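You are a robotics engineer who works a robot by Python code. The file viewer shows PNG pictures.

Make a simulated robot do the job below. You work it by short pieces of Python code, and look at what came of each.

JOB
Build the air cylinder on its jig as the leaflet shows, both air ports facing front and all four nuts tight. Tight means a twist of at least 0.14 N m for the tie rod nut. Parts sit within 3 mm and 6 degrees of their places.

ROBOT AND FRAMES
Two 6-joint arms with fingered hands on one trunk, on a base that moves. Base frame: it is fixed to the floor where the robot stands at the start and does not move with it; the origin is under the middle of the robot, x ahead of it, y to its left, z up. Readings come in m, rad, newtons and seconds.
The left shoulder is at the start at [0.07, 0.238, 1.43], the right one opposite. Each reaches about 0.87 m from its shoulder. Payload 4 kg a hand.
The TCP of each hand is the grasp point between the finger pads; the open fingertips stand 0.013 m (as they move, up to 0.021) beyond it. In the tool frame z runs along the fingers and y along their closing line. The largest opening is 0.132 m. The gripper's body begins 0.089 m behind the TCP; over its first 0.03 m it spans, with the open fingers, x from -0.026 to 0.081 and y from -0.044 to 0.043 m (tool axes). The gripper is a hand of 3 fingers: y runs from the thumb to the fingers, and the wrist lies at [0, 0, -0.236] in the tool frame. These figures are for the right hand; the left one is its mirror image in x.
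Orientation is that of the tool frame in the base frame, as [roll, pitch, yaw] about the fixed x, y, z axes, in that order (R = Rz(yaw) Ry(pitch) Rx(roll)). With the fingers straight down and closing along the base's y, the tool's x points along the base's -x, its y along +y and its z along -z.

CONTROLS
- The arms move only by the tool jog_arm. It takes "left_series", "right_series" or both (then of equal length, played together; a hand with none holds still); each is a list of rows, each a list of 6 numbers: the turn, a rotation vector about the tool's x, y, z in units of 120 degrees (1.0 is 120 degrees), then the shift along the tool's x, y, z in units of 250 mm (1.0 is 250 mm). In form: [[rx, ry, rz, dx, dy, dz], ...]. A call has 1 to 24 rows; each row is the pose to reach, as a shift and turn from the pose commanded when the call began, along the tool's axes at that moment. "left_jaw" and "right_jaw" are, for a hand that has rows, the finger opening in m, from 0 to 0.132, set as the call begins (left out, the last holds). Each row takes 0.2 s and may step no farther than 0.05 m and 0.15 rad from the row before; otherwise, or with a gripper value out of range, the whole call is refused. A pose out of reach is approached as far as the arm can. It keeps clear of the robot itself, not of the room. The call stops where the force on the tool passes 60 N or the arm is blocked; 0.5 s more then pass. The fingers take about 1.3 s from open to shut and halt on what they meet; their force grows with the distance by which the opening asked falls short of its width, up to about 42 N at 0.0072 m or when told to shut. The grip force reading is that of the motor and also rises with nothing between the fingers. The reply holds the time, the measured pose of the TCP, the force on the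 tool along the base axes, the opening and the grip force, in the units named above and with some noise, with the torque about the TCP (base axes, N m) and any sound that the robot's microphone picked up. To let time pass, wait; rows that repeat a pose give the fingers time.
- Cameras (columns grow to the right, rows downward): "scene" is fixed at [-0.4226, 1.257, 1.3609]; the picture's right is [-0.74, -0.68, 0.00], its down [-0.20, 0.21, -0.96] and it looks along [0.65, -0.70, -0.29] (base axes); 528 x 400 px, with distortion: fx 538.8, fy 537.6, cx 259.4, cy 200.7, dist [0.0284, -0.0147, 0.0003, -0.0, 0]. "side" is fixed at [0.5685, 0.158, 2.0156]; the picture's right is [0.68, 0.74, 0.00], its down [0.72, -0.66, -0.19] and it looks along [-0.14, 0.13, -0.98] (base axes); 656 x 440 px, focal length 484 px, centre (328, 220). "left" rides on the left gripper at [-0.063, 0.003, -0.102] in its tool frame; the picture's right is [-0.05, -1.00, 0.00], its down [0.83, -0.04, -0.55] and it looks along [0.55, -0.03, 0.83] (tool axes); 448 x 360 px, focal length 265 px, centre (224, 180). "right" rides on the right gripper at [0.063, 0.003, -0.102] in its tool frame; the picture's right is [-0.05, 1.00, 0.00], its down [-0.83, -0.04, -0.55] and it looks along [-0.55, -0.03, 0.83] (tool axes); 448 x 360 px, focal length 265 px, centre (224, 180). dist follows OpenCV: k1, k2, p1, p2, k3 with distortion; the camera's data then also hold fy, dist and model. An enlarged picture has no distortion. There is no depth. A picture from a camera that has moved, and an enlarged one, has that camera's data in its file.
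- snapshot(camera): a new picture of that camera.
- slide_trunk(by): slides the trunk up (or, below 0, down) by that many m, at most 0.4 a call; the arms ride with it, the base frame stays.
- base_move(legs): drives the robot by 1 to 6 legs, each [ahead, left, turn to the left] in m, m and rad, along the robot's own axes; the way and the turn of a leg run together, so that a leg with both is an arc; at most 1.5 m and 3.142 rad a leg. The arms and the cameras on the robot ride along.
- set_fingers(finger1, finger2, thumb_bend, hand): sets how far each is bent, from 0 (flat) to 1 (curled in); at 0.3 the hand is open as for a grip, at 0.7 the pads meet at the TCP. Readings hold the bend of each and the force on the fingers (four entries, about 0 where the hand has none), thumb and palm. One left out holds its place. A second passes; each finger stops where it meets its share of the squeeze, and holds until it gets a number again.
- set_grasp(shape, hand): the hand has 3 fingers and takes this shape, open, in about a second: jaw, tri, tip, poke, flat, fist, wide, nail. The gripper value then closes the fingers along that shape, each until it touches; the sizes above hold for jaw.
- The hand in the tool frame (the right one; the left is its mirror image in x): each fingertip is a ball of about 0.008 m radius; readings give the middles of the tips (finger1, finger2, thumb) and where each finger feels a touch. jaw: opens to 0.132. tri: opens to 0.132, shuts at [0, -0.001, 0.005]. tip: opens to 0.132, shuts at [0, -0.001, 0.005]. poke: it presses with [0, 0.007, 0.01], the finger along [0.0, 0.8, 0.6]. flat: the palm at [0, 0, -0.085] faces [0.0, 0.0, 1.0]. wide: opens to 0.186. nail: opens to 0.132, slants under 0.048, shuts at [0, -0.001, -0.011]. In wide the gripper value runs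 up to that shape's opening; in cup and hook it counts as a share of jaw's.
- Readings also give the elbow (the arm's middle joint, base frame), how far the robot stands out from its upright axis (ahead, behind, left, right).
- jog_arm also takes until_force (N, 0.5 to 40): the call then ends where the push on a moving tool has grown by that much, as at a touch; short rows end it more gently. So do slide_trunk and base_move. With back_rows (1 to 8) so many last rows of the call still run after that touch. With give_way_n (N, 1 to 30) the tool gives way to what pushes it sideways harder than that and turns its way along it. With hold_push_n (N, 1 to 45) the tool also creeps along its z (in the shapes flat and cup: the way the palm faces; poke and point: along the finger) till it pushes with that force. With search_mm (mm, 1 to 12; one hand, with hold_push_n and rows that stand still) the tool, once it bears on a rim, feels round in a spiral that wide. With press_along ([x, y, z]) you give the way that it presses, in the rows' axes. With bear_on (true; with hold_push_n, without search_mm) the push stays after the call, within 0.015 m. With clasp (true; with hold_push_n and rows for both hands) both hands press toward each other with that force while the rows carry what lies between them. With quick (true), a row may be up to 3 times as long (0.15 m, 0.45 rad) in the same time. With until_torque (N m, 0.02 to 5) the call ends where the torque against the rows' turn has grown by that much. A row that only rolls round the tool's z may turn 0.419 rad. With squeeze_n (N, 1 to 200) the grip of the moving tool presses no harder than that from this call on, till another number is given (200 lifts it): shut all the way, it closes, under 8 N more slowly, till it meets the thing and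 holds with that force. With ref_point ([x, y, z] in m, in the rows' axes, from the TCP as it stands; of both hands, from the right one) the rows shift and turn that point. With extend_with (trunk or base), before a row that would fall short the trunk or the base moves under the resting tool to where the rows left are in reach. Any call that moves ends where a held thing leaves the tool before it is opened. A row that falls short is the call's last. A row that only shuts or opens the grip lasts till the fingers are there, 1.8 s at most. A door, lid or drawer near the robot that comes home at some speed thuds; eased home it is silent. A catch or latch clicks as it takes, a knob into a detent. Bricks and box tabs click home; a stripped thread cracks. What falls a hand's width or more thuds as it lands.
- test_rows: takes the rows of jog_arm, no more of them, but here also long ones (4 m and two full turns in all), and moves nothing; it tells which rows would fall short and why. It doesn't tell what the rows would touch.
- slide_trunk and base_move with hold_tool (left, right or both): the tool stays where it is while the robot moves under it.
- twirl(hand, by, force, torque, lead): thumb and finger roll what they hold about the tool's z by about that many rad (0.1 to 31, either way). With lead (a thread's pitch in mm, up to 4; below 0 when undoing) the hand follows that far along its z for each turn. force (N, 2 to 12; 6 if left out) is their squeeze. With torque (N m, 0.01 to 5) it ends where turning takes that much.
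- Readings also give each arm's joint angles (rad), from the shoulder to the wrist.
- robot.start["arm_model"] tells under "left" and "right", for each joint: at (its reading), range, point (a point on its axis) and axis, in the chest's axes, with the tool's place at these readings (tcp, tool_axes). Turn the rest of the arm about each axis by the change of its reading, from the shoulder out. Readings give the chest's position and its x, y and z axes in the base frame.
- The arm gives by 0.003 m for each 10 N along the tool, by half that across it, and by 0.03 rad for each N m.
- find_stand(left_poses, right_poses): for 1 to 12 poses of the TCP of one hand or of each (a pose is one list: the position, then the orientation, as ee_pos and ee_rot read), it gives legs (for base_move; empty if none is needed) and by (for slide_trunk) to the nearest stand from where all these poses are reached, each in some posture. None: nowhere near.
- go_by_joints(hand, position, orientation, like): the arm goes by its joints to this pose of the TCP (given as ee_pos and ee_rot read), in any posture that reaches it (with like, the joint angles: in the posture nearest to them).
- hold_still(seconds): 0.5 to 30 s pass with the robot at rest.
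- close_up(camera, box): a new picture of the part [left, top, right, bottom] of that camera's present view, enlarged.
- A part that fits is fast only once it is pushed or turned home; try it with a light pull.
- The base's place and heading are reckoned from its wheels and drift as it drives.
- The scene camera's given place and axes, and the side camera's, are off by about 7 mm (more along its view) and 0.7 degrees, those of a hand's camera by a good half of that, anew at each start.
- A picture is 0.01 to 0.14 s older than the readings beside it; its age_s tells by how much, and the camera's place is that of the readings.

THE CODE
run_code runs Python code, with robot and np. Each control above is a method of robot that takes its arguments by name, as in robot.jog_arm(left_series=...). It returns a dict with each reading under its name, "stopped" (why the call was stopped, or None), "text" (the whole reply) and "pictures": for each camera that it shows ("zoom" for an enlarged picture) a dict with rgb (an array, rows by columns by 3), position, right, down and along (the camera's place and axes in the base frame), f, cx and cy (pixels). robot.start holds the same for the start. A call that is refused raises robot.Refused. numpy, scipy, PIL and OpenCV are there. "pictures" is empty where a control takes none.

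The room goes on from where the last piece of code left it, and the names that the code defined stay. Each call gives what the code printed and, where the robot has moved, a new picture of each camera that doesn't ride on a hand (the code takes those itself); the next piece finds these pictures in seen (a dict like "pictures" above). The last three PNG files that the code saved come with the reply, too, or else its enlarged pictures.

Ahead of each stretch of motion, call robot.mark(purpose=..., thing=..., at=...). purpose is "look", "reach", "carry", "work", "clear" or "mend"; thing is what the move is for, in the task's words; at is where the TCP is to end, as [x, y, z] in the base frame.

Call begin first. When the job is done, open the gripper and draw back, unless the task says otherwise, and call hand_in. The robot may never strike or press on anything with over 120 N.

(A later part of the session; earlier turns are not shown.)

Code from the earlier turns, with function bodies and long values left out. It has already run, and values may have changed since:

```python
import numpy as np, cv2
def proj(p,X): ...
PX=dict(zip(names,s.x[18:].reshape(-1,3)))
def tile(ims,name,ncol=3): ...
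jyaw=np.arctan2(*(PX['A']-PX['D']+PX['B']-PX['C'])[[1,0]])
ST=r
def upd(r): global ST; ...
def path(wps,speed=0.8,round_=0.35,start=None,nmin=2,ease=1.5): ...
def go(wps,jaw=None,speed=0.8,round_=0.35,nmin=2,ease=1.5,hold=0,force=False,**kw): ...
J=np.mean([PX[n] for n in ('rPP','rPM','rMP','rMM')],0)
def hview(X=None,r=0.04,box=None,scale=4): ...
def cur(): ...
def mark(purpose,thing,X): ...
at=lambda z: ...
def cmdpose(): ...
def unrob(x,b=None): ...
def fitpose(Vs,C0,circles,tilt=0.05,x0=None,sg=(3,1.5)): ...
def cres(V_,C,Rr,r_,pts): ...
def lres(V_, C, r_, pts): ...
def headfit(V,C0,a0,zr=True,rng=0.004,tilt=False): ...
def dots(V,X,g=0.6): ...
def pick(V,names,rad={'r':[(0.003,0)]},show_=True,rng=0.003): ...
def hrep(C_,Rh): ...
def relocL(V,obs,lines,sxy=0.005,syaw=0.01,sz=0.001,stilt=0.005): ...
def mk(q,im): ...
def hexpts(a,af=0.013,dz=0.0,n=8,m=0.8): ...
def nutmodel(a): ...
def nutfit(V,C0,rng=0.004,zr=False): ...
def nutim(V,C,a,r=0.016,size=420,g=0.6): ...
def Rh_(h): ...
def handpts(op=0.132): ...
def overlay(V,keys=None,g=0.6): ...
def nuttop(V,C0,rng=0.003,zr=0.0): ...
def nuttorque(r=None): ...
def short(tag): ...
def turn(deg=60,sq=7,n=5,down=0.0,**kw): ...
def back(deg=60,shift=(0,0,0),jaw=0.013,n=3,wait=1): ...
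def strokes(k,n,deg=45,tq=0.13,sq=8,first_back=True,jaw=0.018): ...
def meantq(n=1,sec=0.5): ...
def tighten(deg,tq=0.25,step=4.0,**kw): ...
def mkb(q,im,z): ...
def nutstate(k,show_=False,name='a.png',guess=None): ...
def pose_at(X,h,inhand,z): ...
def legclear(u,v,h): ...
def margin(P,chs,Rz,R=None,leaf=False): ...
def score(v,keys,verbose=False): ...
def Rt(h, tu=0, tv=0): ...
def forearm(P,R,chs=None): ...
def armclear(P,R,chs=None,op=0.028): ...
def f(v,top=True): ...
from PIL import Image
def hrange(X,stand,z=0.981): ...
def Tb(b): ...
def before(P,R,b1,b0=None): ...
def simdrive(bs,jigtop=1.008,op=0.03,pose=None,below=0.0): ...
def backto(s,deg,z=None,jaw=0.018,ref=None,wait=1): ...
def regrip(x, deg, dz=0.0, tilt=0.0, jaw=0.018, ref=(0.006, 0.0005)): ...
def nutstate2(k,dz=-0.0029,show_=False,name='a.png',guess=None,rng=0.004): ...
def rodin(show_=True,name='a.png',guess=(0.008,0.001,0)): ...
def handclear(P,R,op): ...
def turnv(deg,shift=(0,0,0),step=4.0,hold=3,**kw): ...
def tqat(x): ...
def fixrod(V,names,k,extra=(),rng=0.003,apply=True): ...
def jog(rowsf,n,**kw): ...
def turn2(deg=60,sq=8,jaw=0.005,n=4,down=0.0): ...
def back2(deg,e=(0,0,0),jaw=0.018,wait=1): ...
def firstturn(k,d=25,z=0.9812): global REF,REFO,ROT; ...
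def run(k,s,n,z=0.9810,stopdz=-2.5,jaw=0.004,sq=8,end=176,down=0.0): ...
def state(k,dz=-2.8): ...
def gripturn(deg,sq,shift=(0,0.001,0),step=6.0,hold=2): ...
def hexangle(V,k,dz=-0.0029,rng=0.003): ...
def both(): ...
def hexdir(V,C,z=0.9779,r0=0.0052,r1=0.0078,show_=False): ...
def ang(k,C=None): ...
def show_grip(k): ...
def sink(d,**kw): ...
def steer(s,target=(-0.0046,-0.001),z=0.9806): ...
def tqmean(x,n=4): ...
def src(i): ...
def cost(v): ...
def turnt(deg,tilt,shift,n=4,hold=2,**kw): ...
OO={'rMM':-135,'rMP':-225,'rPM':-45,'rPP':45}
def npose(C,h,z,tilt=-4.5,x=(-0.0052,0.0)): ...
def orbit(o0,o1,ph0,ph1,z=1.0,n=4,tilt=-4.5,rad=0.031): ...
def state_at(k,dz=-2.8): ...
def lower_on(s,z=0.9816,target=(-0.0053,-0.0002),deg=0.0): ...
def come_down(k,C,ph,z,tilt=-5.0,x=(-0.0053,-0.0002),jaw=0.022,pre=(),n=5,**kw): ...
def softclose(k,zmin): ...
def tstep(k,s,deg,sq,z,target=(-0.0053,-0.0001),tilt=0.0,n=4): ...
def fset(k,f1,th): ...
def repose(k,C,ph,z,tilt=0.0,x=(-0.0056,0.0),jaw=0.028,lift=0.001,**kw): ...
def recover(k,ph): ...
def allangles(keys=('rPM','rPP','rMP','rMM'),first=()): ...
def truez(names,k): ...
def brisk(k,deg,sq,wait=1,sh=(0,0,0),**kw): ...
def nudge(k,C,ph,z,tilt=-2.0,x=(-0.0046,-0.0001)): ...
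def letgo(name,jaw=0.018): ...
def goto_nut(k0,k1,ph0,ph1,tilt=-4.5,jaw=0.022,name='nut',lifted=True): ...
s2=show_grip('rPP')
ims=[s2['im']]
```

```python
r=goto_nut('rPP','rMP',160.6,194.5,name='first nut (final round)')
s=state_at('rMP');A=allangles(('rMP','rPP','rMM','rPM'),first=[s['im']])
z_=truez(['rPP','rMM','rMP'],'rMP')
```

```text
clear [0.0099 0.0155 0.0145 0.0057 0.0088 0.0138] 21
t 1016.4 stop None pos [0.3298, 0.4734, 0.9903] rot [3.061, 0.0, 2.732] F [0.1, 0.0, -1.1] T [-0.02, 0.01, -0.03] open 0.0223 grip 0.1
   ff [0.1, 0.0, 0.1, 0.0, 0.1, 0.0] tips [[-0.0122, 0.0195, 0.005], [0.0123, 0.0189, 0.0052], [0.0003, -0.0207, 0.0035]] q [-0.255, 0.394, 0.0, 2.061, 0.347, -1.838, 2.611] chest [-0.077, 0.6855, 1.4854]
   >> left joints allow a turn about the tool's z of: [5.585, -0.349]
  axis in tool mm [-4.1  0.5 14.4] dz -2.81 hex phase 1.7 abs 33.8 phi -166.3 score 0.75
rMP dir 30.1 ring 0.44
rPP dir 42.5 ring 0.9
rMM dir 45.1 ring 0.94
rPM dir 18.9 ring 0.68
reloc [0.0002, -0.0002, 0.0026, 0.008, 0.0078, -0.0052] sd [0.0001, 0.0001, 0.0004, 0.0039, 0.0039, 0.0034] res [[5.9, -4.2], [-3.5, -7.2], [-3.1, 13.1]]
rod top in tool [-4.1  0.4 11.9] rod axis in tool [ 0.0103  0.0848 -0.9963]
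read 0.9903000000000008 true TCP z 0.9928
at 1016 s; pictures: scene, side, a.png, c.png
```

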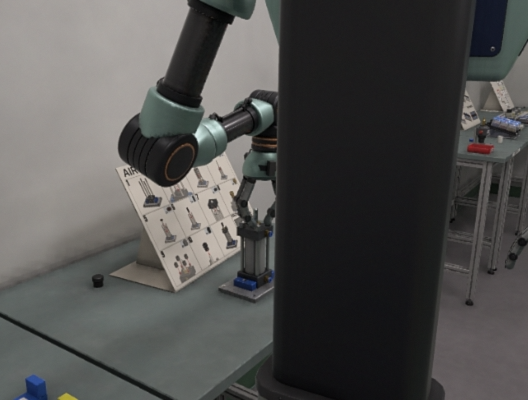

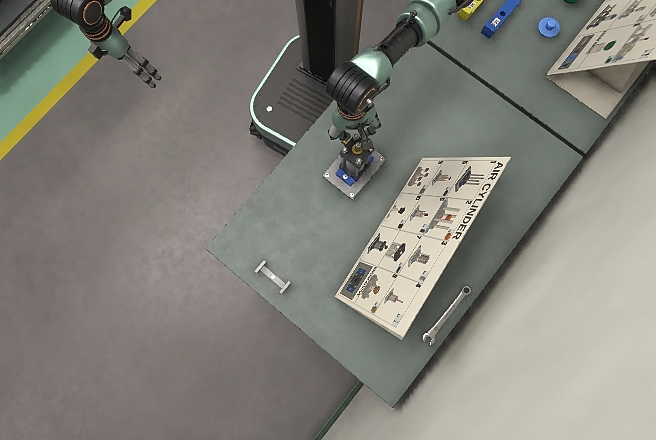

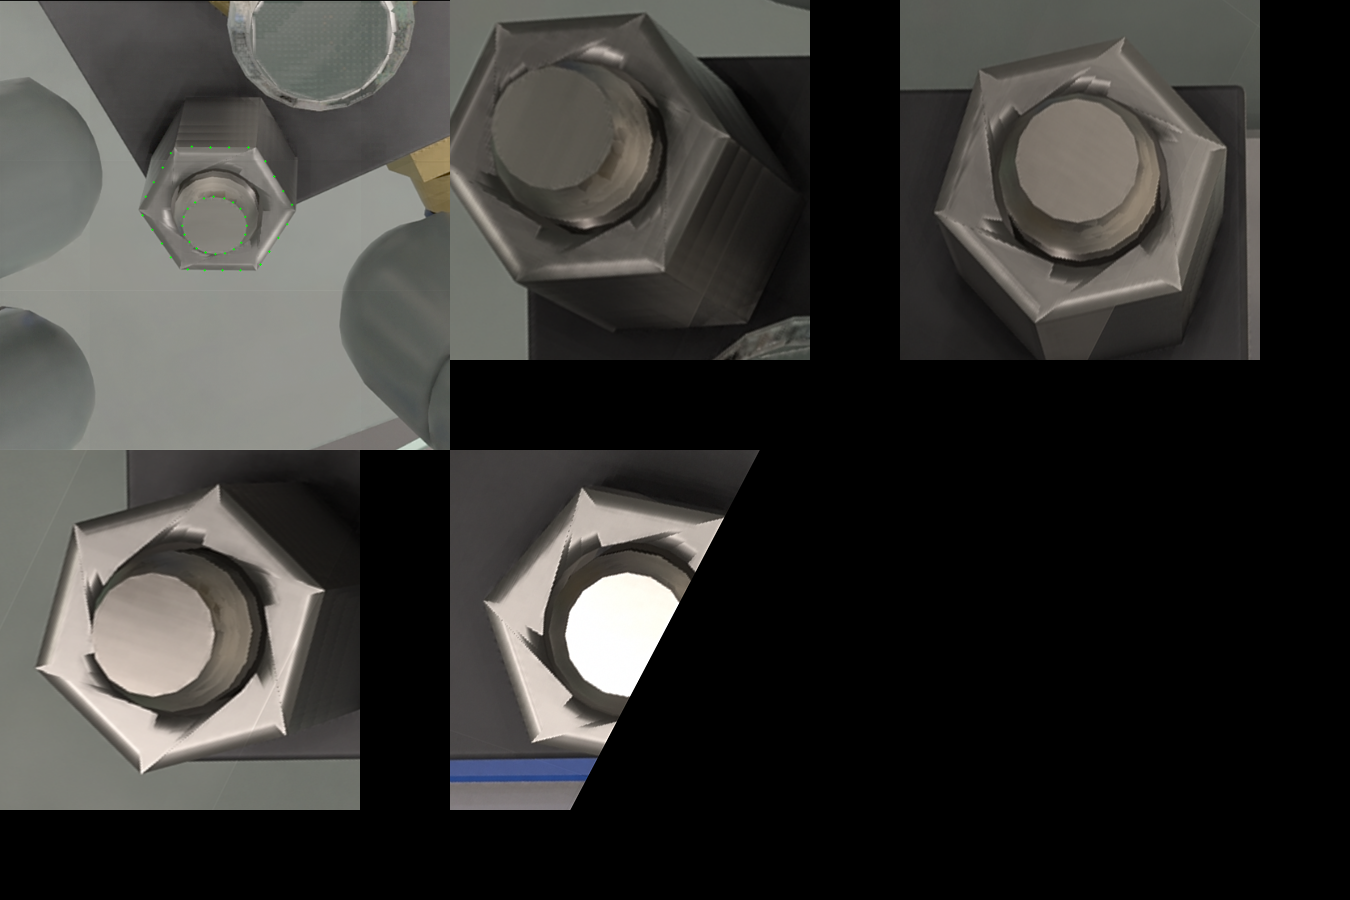

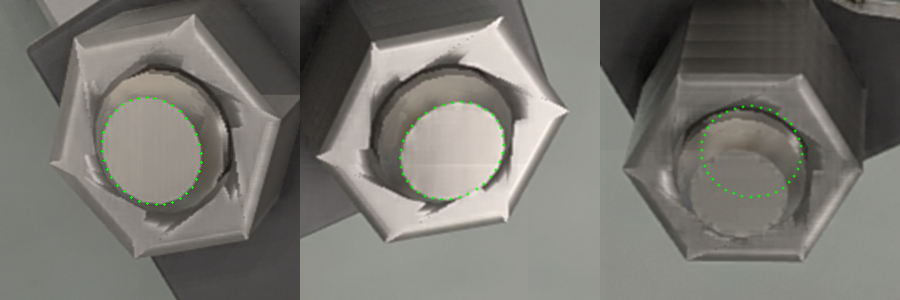

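```python
V=hview(box=[20,0,440,320],scale=4);c=proj(V,s['C'])
xr=fixrod(V,['rPP','rMM'],'rMP',extra=[('rMP',c[0],c[1])],apply=False,rng=0.002);P,R=cur();zo=0.981-(R@xr)[2]-P[2];print('true-read',round(zo,4))
zo=float(np.clip(zo,-0.0015,0.0005))
come_down('rMP',s['C'],194,0.9809-zo,tilt=-4.0,x=(-0.0050,-0.0012),jaw=0.022)
s,s2=softclose('rMP',0.9803-zo);cmdpose()
```

```text
reloc [0.0001, -0.0002, 0.0001, 0.0001, 0.0001, -0.0036] sd [0.0001, 0.0001, 0.0003, 0.0039, 0.0039, 0.0033] res [[-0.2, -0.3], [-0.4, 0.2], [0.7, 0.2]]
rod top in tool [-4.1  0.8  9.4] rod axis in tool [ 0.0001  0.0806 -0.9968]
true-read 0.0
cmd-meas mm [-0.8  0.4  0.8] mrad [-4.8 -0.2  0.2] rms 0.75
down t 1017.6 pos [0.3291, 0.4764, 0.9815] yaw 2.731 F [0.0, 0.2, 0.2] Tz -0.011 open 0.0223 ff [0.1, 0.0, 0.1, 0.0, 0.1]  
  axis in tool mm [-4.9 -0.9  5.4] dz -2.92 hex phase 2.1 abs 34.3 phi -166.4 score 0.74
   torque -0.011 
[0.3192061  0.46148731 0.9815    ] None
soft t 1019.1 pos [0.3295, 0.4758, 0.9795] yaw 2.73 F [-0.7, -1.0, 1.2] Tz -0.003 open 0.0054 ff [2.5, 0.0, 0.1, 0.1, 3.5]  
  axis in tool mm [-5.3 -0.8  3.4] dz -3.07 hex phase 3.4 abs 35.4 phi -166.4 score 0.64
   torque -0.004 
   tips [[-0.0128, 0.0087, 0.0046], [0.0117, 0.0047, 0.0028], [-0.0005, -0.0116, 0.0024]] z [0.9754, 0.9771, 0.9763] [[-0.0085, 0.005, 0.0051], None, [-0.0028, -0.0066, 0.004]]
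cmd-meas mm [0.6 0.3 1.4] mrad [-3.1 -5.2  0.4] rms 0.81
at 1019 s; pictures: scene, side, c.png, a.png
```

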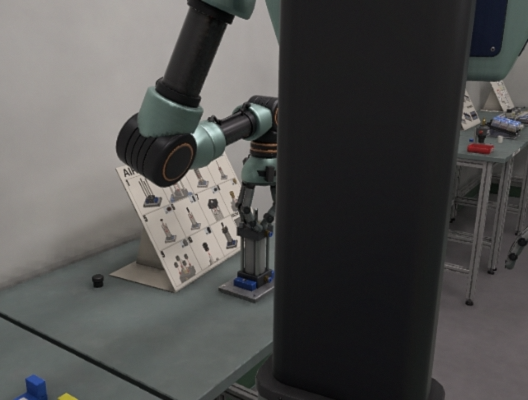

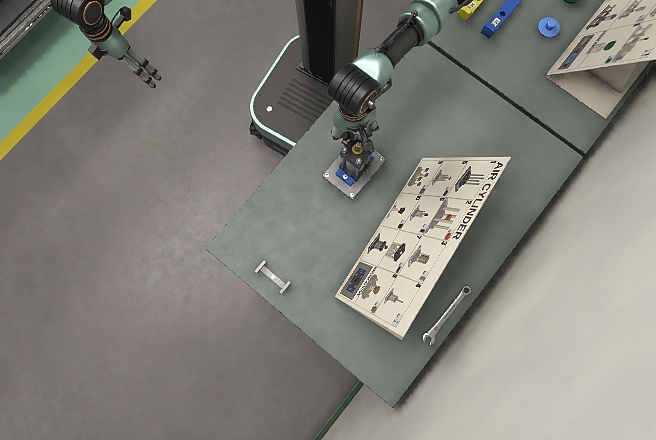

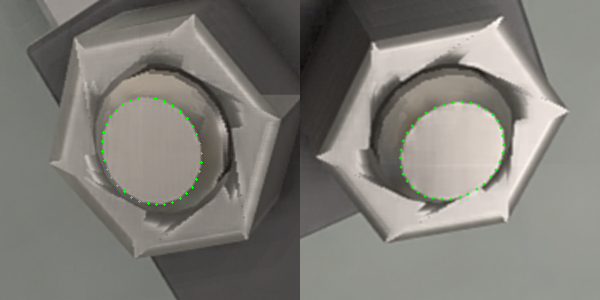

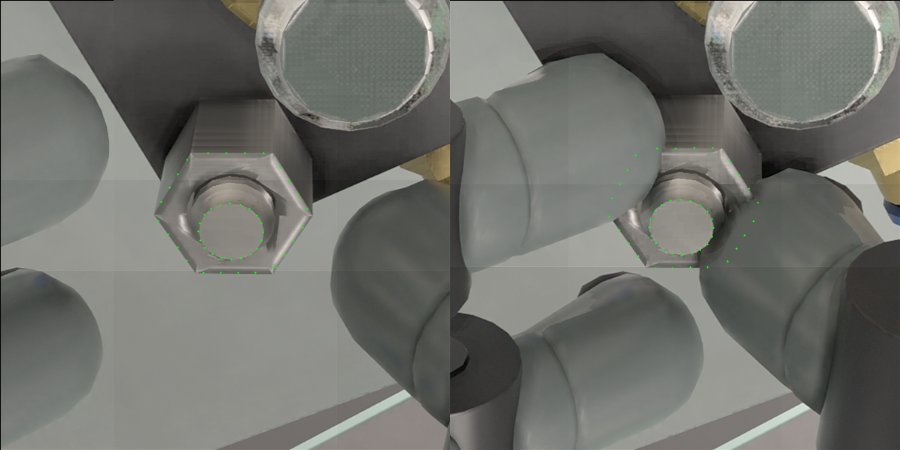

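```python
mark('work','first nut: tighten it again',np.r_[PX['rMP'][:2],0.980])
def depth(s):
    t=np.array(ST['left_fingertips']);th=np.radians(27-s['ph']);n=np.array([np.sin(th),-np.cos(th)]);tt=np.array([np.cos(th),np.sin(th)])
    a=t[0,:2]-s['x'][:2];b=t[2,:2]-s['x'][:2]
    print('   centre-to-flat mm f1',round(-a@n*1000-6.5,1),'thumb',round(b@n*1000-6.5,1),'| along flat f1',round(-a@tt*1000,1),'thumb',round(b@tt*1000,1))
depth(s2)
s2=tstep('rMP',s2,5,17,0.9803,target=(-0.0048,-0.0015),n=3);depth(s2);tile([s2['im']],'a.png')
```

```text
centre-to-flat mm f1 5.2 thumb 5.3 | along flat f1 3.0 thumb 0.1
cmd-meas mm [0.6 0.3 1.4] mrad [-3.1 -5.2  0.4] rms 0.81
   nut from cmd [-4.9 -1.4] cmd z 0.9809
 turnt t 1020.3 pos [0.3298, 0.4759, 0.9794] yaw 2.642 F [-2.3, -1.0, -0.3] Tz 0.081 open 0.002 ff [7.5, 0.0, 0.0, 0.0, 12.7]  
  axis in tool mm [-5.1 -0.5  3.4] dz -3.02 hex phase 7.5 abs 34.5 phi -171.5 score 0.52
   torque 0.081 
   tips [[-0.0114, 0.0064, 0.005], [0.0113, -0.0013, 0.0033], [-0.0006, -0.0096, 0.0031]] z [0.9748, 0.9761, 0.9756] [[-0.0094, 0.0041, 0.0038], None, [-0.0001, -0.0057, 0.0036]]
   meanF [-1.98, -0.98, 0.09]
   centre-to-flat mm f1 2.1 thumb 3.6 | along flat f1 3.6 thumb 1.2
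at 1020 s; pictures: scene, side, a.png
```

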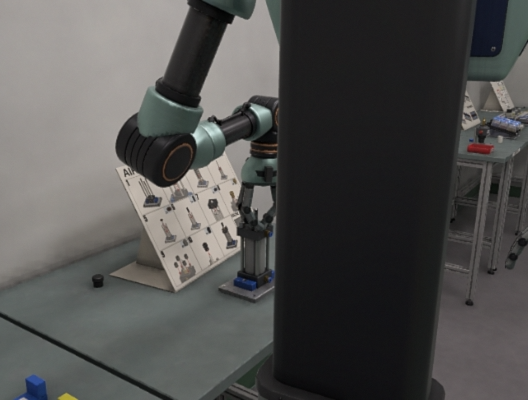

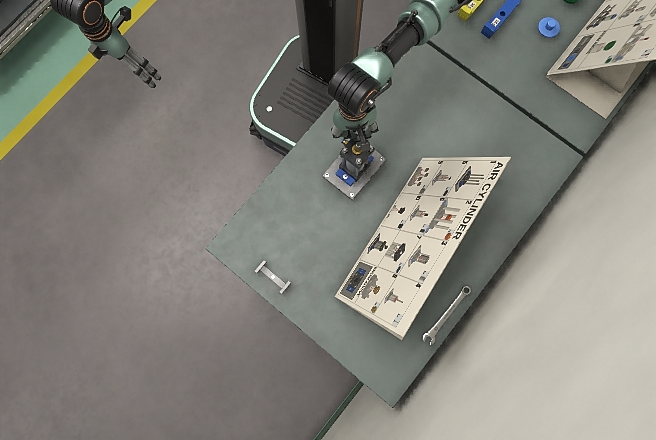

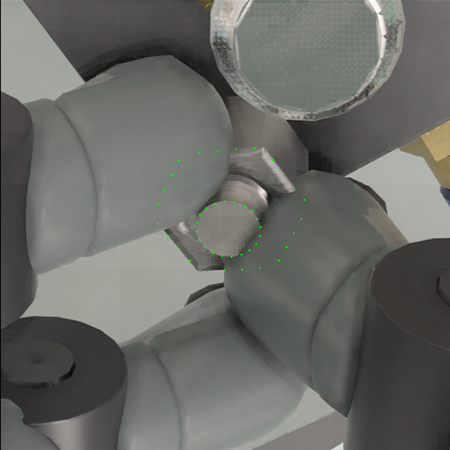

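```python
mark('mend','first nut',npose(PX['rMP'],-225+194,0.982)[0])
upd(robot.jog_arm(left_series=[[0,0,0,0,0,-0.001/0.25]]*2,left_jaw=0.026,squeeze_n=8));short('open')
s=state('rMP')
nudge('rMP',s['C'],194,0.9822,tilt=-4.0,x=(-0.0050,-0.0012))
s,s2=softclose('rMP',0.9812)
if s2: depth(s2)
cmdpose()
```

```text
open t 1021.7 pos [0.3293, 0.4768, 0.9814] yaw 2.638 F [0.3, 0.5, 0.0] Tz 0.017 open 0.0261 ff [0.0, 0.0, 0.0, 0.0, 0.0]  
  axis in tool mm [-4.9 -0.7  5.4] dz -2.84 hex phase 6.7 abs 33.4 phi -171.7 score 0.68
   torque 0.017 
cmd-meas mm [ 0.9 -0.2 -0.1] mrad [-3.1 -0.3  3.9] rms 0.79
nudge t 1022.4 pos [0.3277, 0.4777, 0.9817] yaw 2.728 F [-0.4, -0.4, 0.1] Tz 0.023 open 0.0261 ff [0.1, 0.0, 0.0, 0.0, 0.0]  
  axis in tool mm [-5.7 -1.1  5.6] dz -3.1 hex phase 1.2 abs 33.1 phi -166.6 score 0.7
   torque 0.023 
[0.31779072 0.46277055 0.9817    ] None
soft t 1024.1 pos [0.327, 0.4763, 0.9815] yaw 2.728 F [-0.7, -1.0, -0.2] Tz 0.027 open 0.004 ff [1.5, 0.0, 0.0, 0.0, 2.6]  
  axis in tool mm [-6.6 -0.8  5.4] dz -3.02 hex phase 0.8 abs 32.7 phi -166.6 score 0.75
   torque 0.028 
   tips [[-0.0111, 0.0117, 0.0054], [0.0126, 0.0043, 0.0043], [-0.001, -0.0127, 0.0048]] z [0.9769, 0.9776, 0.9758] [[-0.0097, 0.0057, 0.0043], None, [-0.0024, -0.0061, 0.0058]]
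   centre-to-flat mm f1 6.7 thumb 6.7 | along flat f1 -1.5 thumb -0.2
cmd-meas mm [2.  0.6 0.7] mrad [-1.5 -4.2  1.8] rms 0.74
at 1024 s; pictures: scene, side, a.png
```

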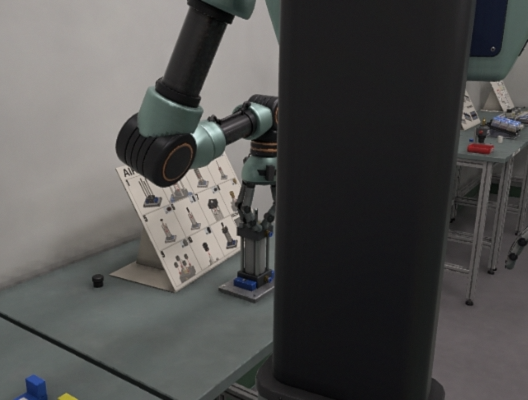

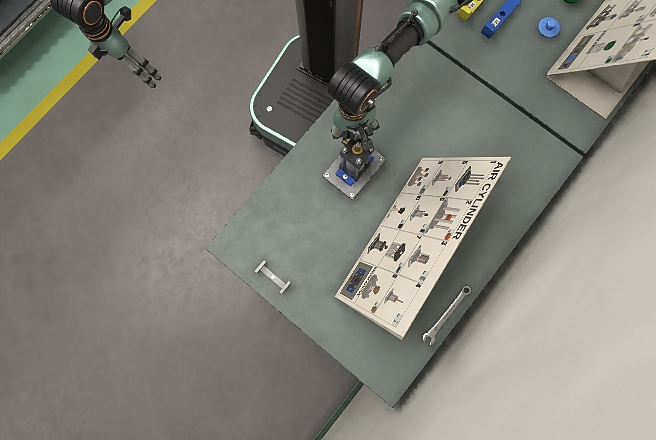

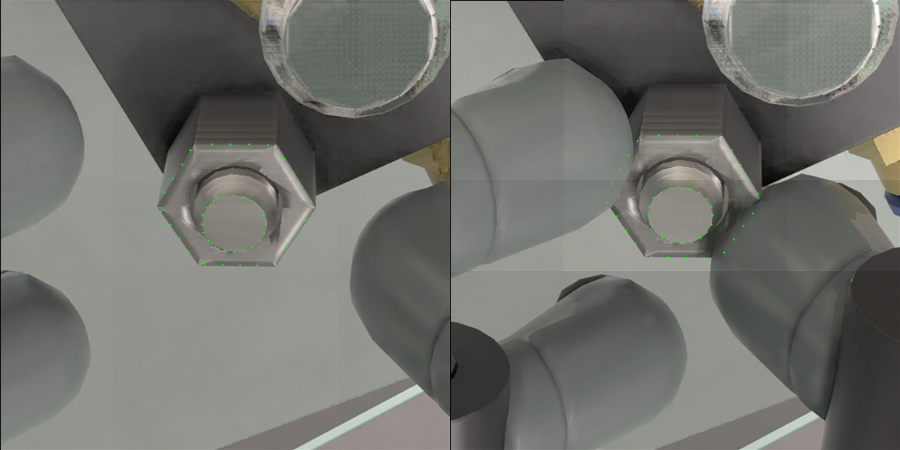

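```python
mark('work','first nut: tighten it again',np.r_[PX['rMP'][:2],0.980])
s2=tstep('rMP',s2,7,18,0.9812,target=(-0.0046,-0.0015),n=3);depth(s2);tile([s2['im']],'a.png')
```

```text
cmd-meas mm [2.  0.6 0.7] mrad [-1.5 -4.2  1.8] rms 0.74
   nut from cmd [-5.  -2.2] cmd z 0.9822
 turnt t 1025.5 pos [0.327, 0.4761, 0.9813] yaw 2.608 F [-3.5, -3.7, -0.5] Tz 0.057 open 0.0028 ff [9.6, 0.1, 0.0, 0.1, 15.8]  
  axis in tool mm [-6.5  0.4  5.3] dz -3.08 hex phase 7.1 abs 32.1 phi -173.4 score 0.57
   torque 0.061 
   tips [[-0.0118, 0.0108, 0.0053], [0.012, -0.0027, 0.0009], [-0.0002, -0.0109, 0.0033]] z [0.9767, 0.9803, 0.9773] [[-0.0103, 0.0064, 0.0053], None, [-0.001, -0.0045, 0.0041]]
   meanF [-2.16, -2.37, -0.22]
   centre-to-flat mm f1 5.1 thumb 6.2 | along flat f1 1.4 thumb 2.1
at 1026 s; pictures: scene, side, a.png
```

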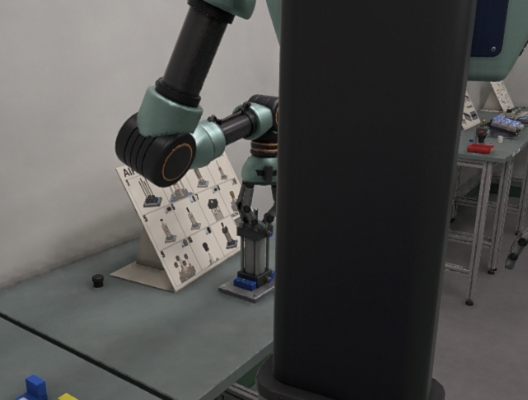

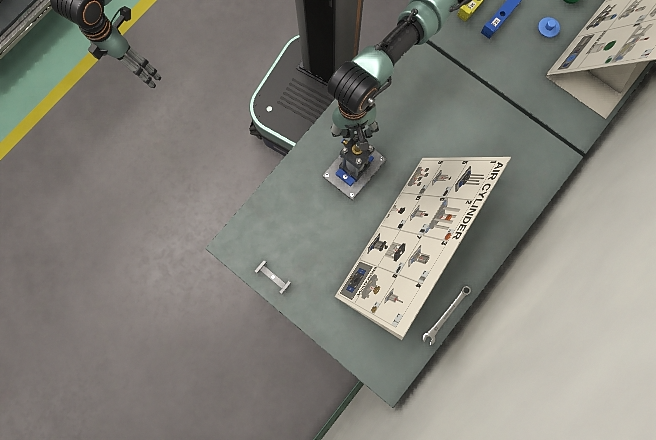

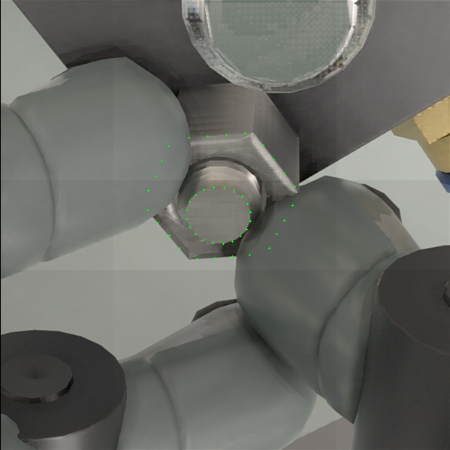

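```python
s2=tstep('rMP',s2,6,24,0.9796,target=(-0.0036,-0.002),n=3);depth(s2);tile([s2['im']],'a.png')
```

```text
cmd-meas mm [ 2.6  1.  -0.4] mrad [ 2.3 -5.5 -0.9] rms 0.66
   nut from cmd [-4.7 -1.8] cmd z 0.9809
 turnt t 1026.6 pos [0.3282, 0.4766, 0.9815] yaw 2.503 F [-4.5, -2.1, 1.6] Tz 0.094 open 0.0023 ff [13.3, 0.0, 0.0, 0.1, 22.2]  
  axis in tool mm [-5.9  0.7  5.6] dz -3.06 hex phase 7.8 abs 26.9 phi -179.4 score 0.59
   torque 0.093 
   tips [[-0.0118, 0.0108, 0.0053], [0.012, -0.0045, 0.0001], [-0.0007, -0.0105, 0.0034]] z [0.9769, 0.9811, 0.9774] [[-0.0106, 0.0065, 0.005], None, [-0.001, -0.0049, 0.004]]
   meanF [-5.24, -2.18, 0.7]
   centre-to-flat mm f1 5.0 thumb 5.8 | along flat f1 2.3 thumb 1.2
at 1027 s; pictures: scene, side, a.png
```

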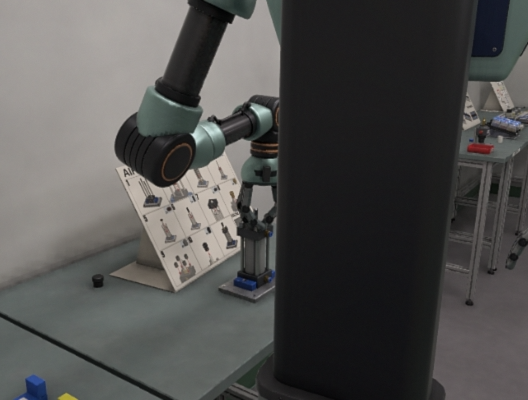

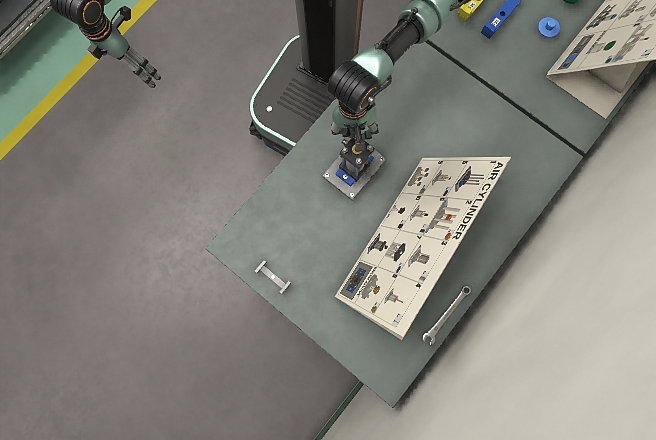

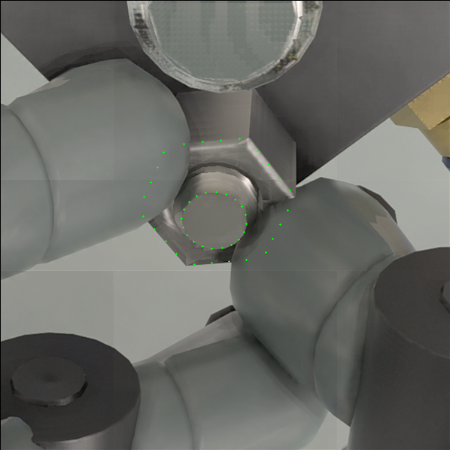

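```python
mark('work','first nut',np.r_[PX['rMP'][:2],0.98])
s2=tstep('rMP',s2,5,28,0.9782,target=(-0.0036,-0.002),n=3)
depth(s2);print(s2['a'],s2['ph'],s2['phi'])
Image.fromarray(s2['im']).save('a.png')
```

```text
cmd-meas mm [ 2.5  1.  -1.3] mrad [ 4.9 -3.4  0.8] rms 0.8
   nut from cmd [-4.4 -1.4] cmd z 0.9802
 turnt t 1027.7 pos [0.3285, 0.4764, 0.9803] yaw 2.421 F [-5.0, -1.5, 5.4] Tz 0.154 open 0.0023 ff [16.4, 0.0, 0.1, 0.1, 26.0]  
  axis in tool mm [-5.8  1.   4.4] dz -3.12 hex phase 8.9 abs 23.2 phi 175.9 score 0.63
   torque 0.152 
   tips [[-0.0118, 0.0108, 0.0053], [0.0113, -0.0045, 0.0011], [-0.0007, -0.0105, 0.0034]] z [0.9757, 0.9789, 0.9762] [[-0.0104, 0.0074, 0.0047], None, [0.0006, -0.0047, 0.0027]]
   meanF [-4.9, -1.66, 5.38]
   centre-to-flat mm f1 4.6 thumb 6.1 | along flat f1 2.6 thumb 1.3
23.22976386285811 8.886130948376 175.85455357636386
at 1028 s; pictures: scene, side, a.png
```

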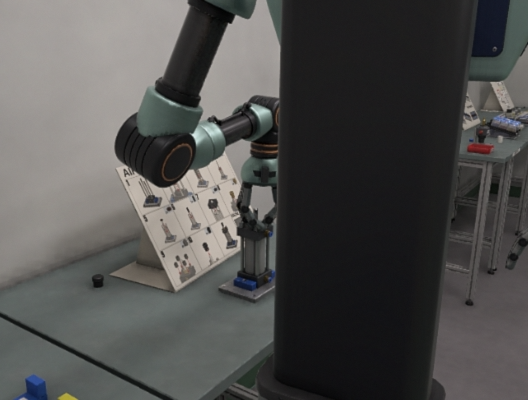

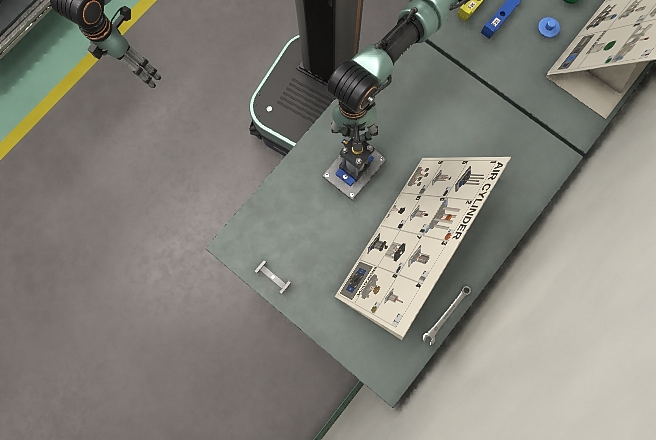

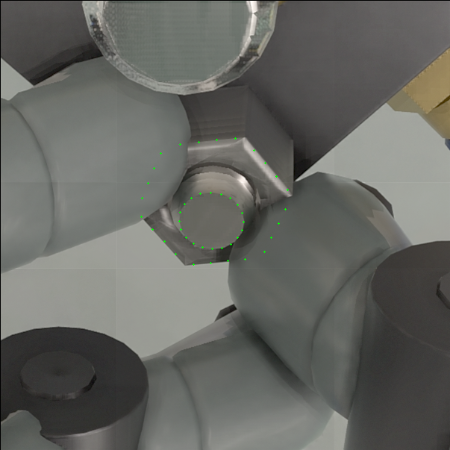

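```python
s2=tstep('rMP',s2,4,32,0.9778,target=(-0.0036,-0.002),n=3)
depth(s2);print(s2['a'],s2['ph'],s2['phi'])
Image.fromarray(s2['im']).save('a.png')
```

```text
cmd-meas mm [ 3.2  1.4 -2.3] mrad [ 1.5 -2.2 -5.3] rms 0.81
   nut from cmd [-4.3 -1.9] cmd z 0.978
 turnt t 1028.8 pos [0.3289, 0.4769, 0.9804] yaw 2.348 F [-6.8, -2.6, 3.0] Tz 0.147 open 0.0023 ff [17.9, 0.0, 0.0, 0.0, 30.4]  
  axis in tool mm [-5.8  0.8  4.5] dz -3.17 hex phase 7.9 abs 18.0 phi 171.7 score 0.63
   torque 0.145 
   tips [[-0.0118, 0.0108, 0.0053], [0.012, -0.0059, -0.0004], [-0.0007, -0.0105, 0.0034]] z [0.9759, 0.9804, 0.9763] [[-0.0101, 0.0058, 0.0057], None, [-0.0001, -0.0051, 0.0026]]
   meanF [-7.04, -2.26, 3.46]
   centre-to-flat mm f1 4.9 thumb 5.9 | along flat f1 2.4 thumb 1.1
18.04732923507099 7.886288225043884 171.67196167190883
at 1029 s; pictures: scene, side, a.png
```

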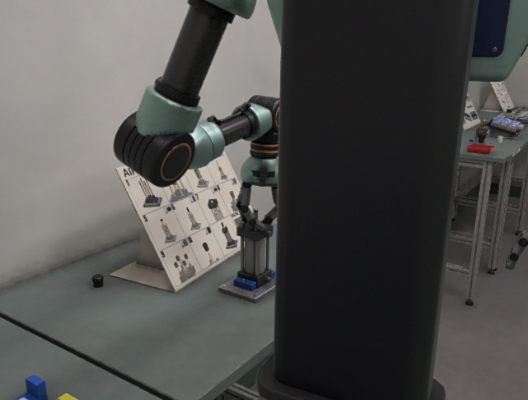

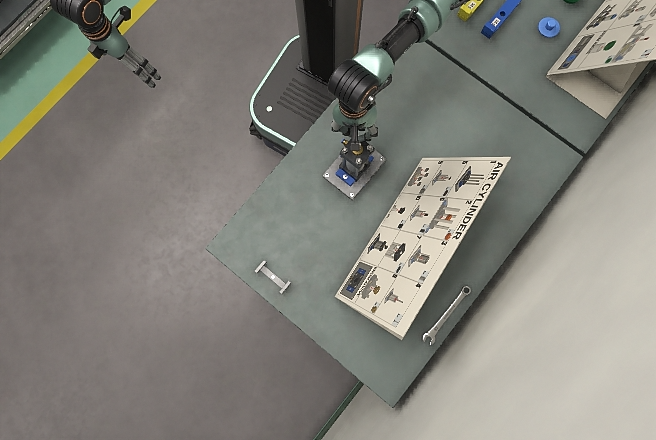

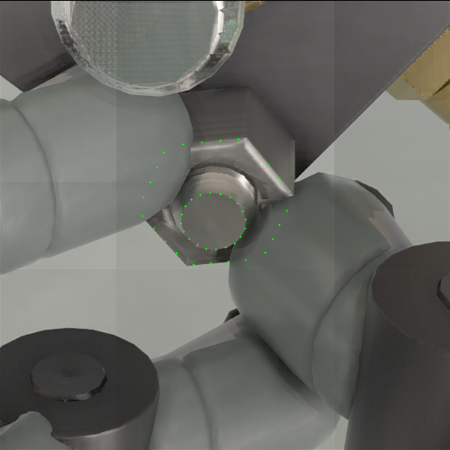

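```python
turnt(4,0,(0,0,0),n=3,hold=1,squeeze_n=34)
s2=show_grip('rMP');depth(s2);tqmean(s2['x'],2);print(s2['a'],s2['ph'],s2['phi'])
Image.fromarray(s2['im']).save('a.png')
```

```text
turnt t 1029.7 pos [0.3292, 0.4776, 0.98] yaw 2.281 F [-5.7, -1.5, 2.4] Tz 0.129 open 0.0023 ff [19.0, 0.0, 0.0, 0.0, 32.4]  
  axis in tool mm [-6.1  0.9  4. ] dz -3.18 hex phase 9.9 abs 16.2 phi 167.8 score 0.63
   torque 0.129 
   tips [[-0.0118, 0.0108, 0.0053], [0.012, -0.0059, -0.0004], [-0.0007, -0.0105, 0.0034]] z [0.9754, 0.9801, 0.9759] [[-0.0096, 0.0067, 0.0051], None, [-0.0003, -0.0051, 0.003]]
   centre-to-flat mm f1 4.6 thumb 6.0 | along flat f1 2.5 thumb 1.8
torque [0.117 0.19 ] mean 0.153
16.183333966179834 9.86111018352922 167.8331444445323
at 1031 s; pictures: scene, side, a.png
```

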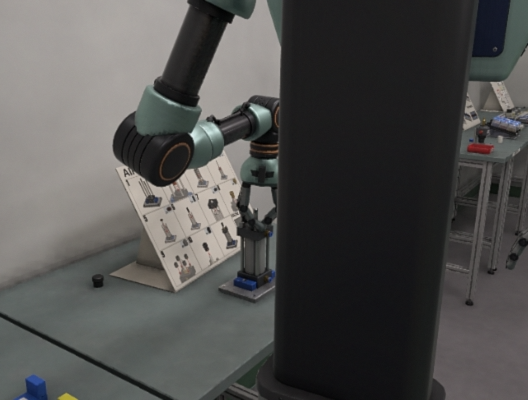

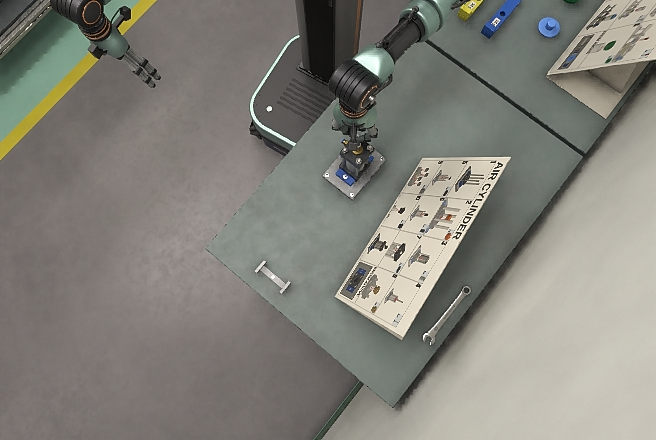

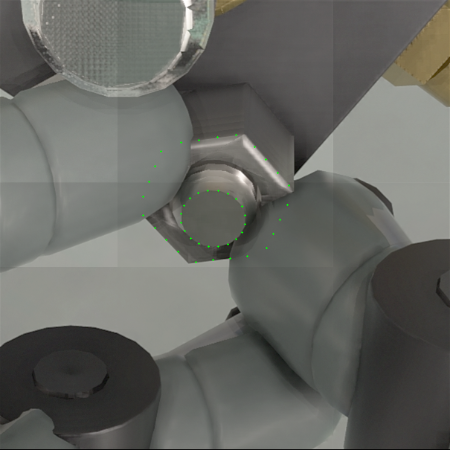

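```python
turnt(4,0,(0,0,0),n=3,hold=1,squeeze_n=35)
s2=show_grip('rMP');depth(s2);tqmean(s2['x'],3);print(s2['a'],s2['ph'],s2['phi'])
Image.fromarray(s2['im']).save('a.png')
```

```text
turnt t 1031.6 pos [0.3295, 0.4779, 0.98] yaw 2.212 F [-7.9, -1.6, 2.8] Tz 0.19 open 0.002 ff [19.9, 0.1, 0.0, 0.1, 33.4]  
  axis in tool mm [-6.1  0.9  4.1] dz -3.16 hex phase 14.4 abs 16.7 phi 163.9 score 0.62
   torque 0.19 
   tips [[-0.0118, 0.0108, 0.0053], [0.012, -0.0059, -0.0004], [-0.0007, -0.0105, 0.0034]] z [0.9755, 0.98, 0.9758] [[-0.0099, 0.0064, 0.005], None, [-0.0004, -0.0046, 0.0034]]
   centre-to-flat mm f1 4.5 thumb 5.8 | along flat f1 3.4 thumb 2.8
torque [0.191 0.217 0.177] mean 0.195
16.744625376317973 14.375810380070043 163.87973565812968
at 1033 s; pictures: scene, side, a.png
```

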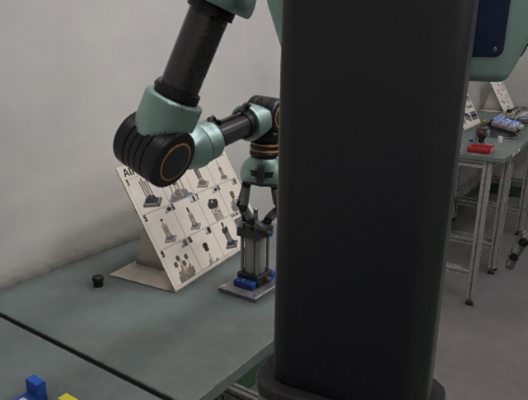

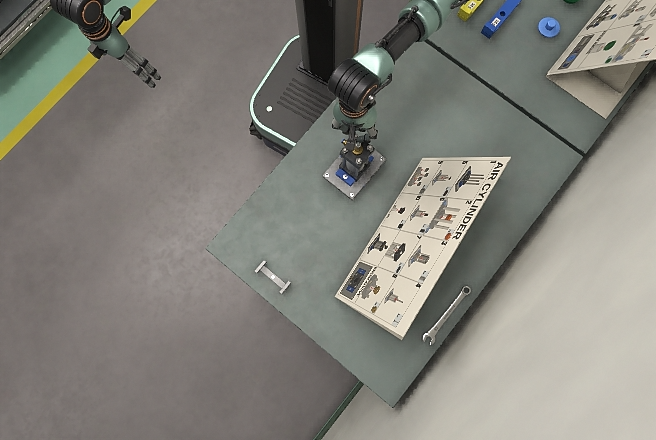

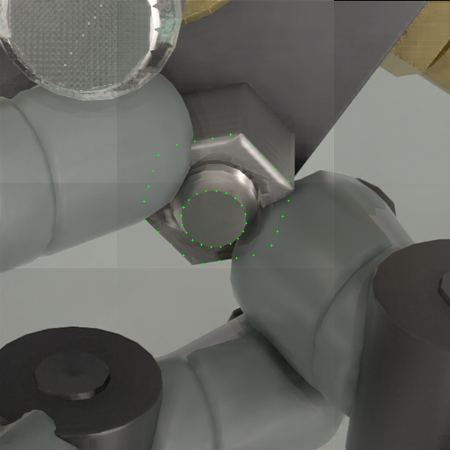

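```python
letgo('first nut')
A_=allangles();print(A_)
```

```text
ease t 1034.0 pos [0.331, 0.4793, 0.9812] yaw 2.209 F [-5.5, -1.5, 0.6] Tz 0.129 open 0.0008 ff [7.7, 0.0, 0.1, 0.1, 14.9]  
open t 1035.5 pos [0.3343, 0.4797, 0.9981] yaw 2.21 F [0.3, -0.4, -0.1] Tz -0.03 open 0.0184 ff [0.0, 0.1, 0.0, 0.0, 0.1]  
rPM dir 19.2 ring 0.6
rPP dir 42.5 ring 0.97
rMP dir 15.9 ring 0.48
rMM dir 45.4 ring 1.0
{'rPM': np.float32(19.161718), 'rPP': np.float32(42.501133), 'rMP': np.float32(15.924419), 'rMM': np.float32(45.4096)}
at 1035 s; pictures: scene, side, a.png
```

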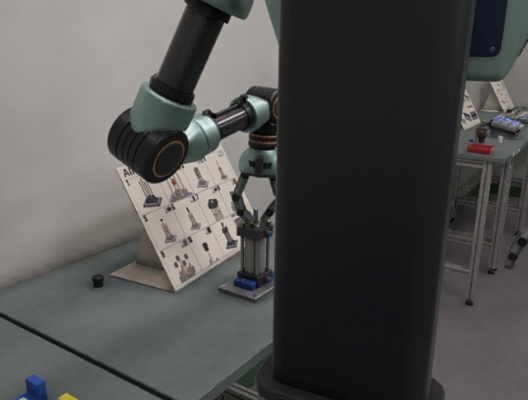

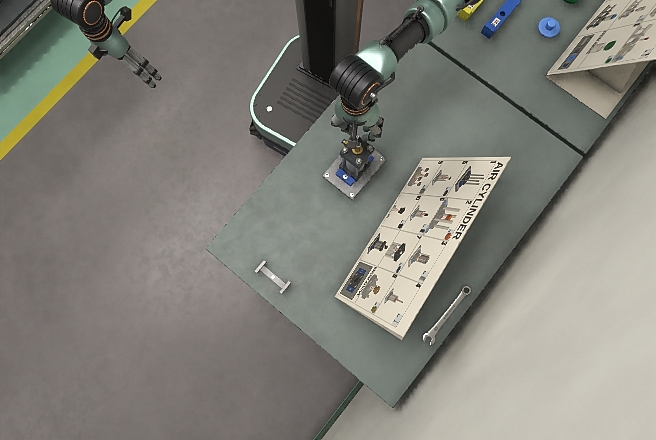

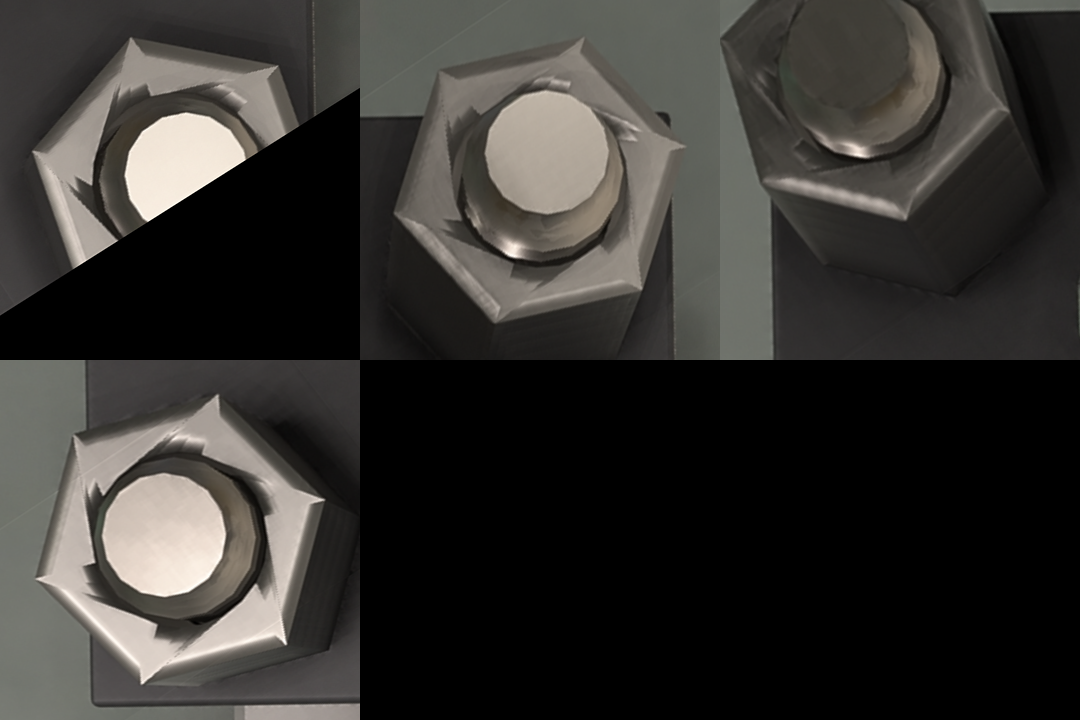

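```python
def goto_nut2(o0,k1,ph0,ph1,tilt=-4.5,jaw=0.022,name='nut'):
    P,R=cur();o1=OO[k1]
    n=max(4,int(abs(o1-o0)/22.5));arc_=[]
    for t in np.linspace(0,1,n+1)[1:-1]:
        o=o0+(o1-o0)*t;C=J[:2]+0.031*np.array([np.cos(np.radians(o)+jyaw),np.sin(np.radians(o)+jyaw)])
        arc_.append(npose(C,o+ph0+(ph1-ph0)*t-360,1.002,tilt))
    h1=o1+ph1-360
    wps=arc_+[npose(PX[k1],h1,1.0,tilt),npose(PX[k1],h1,0.992,tilt)]
    pp=path(wps,0.8,0.25);cl=np.array([handclear(*p_,jaw) for p_ in pp[1:]]).min(0);print('clear',cl,len(pp))
    assert cl.min()>0.002
    mark('reach',name,npose(PX[k1],h1,0.9805,tilt)[0])
    return go(wps,jaw=jaw,speed=0.8,round_=0.25,squeeze_n=8)
print(OO)
r=goto_nut2(135,'rPM',164,180,name='second nut (measure its torque)')
s=state_at('rPM');A=allangles(('rPM','rMM','rPP','rMP'),first=[s['im']])
z_=truez(['rMM','rPP','rPM'],'rPM')
```

```text
{'rMM': -135, 'rMP': -225, 'rPM': -45, 'rPP': 45}
clear [0.0107 0.0125 0.01   0.0059 0.0073 0.0057] 27
t 1041.6 stop None pos [0.3849, 0.433, 0.9921] rot [3.06, 0.003, -0.658] F [0.5, 0.0, 0.6] T [0.0, 0.01, 0.01] open 0.0224 grip 0.0
   ff [0.0, 0.1, 0.0, 0.0, 0.0, 0.0] tips [[-0.0121, 0.0193, 0.0049], [0.0124, 0.0193, 0.0048], [0.0007, -0.0204, 0.0039]] q [-0.187, 0.632, 0.0, 1.904, 0.681, -1.595, -0.757] chest [-0.0766, 0.6843, 1.4858]
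   >> left joints allow a turn about the tool's z of: [2.094, -3.665]
  axis in tool mm [-5.5 -2.8 15.9] dz -2.83 hex phase 1.3 abs 19.3 phi 179.6 score 0.81
rPM dir 19.1 ring 0.91
rMM dir 45.2 ring 1.0
rPP dir 42.7 ring 0.69
rMP dir 16.0 ring 0.3
reloc [-0.0008, 0.0001, -0.0006, -0.0004, -0.0006, -0.0051] sd [0.0001, 0.0001, 0.0003, 0.004, 0.0039, 0.0033] res [[0.5, -0.2], [-0.2, -0.4], [-0.2, 0.7]]
rod top in tool [-5.8 -2.3 10.2] rod axis in tool [-0.0023  0.0814 -0.9967]
read 0.9921000000000009 true TCP z 0.9914
at 1042 s; pictures: scene, side, a.png, c.png
```

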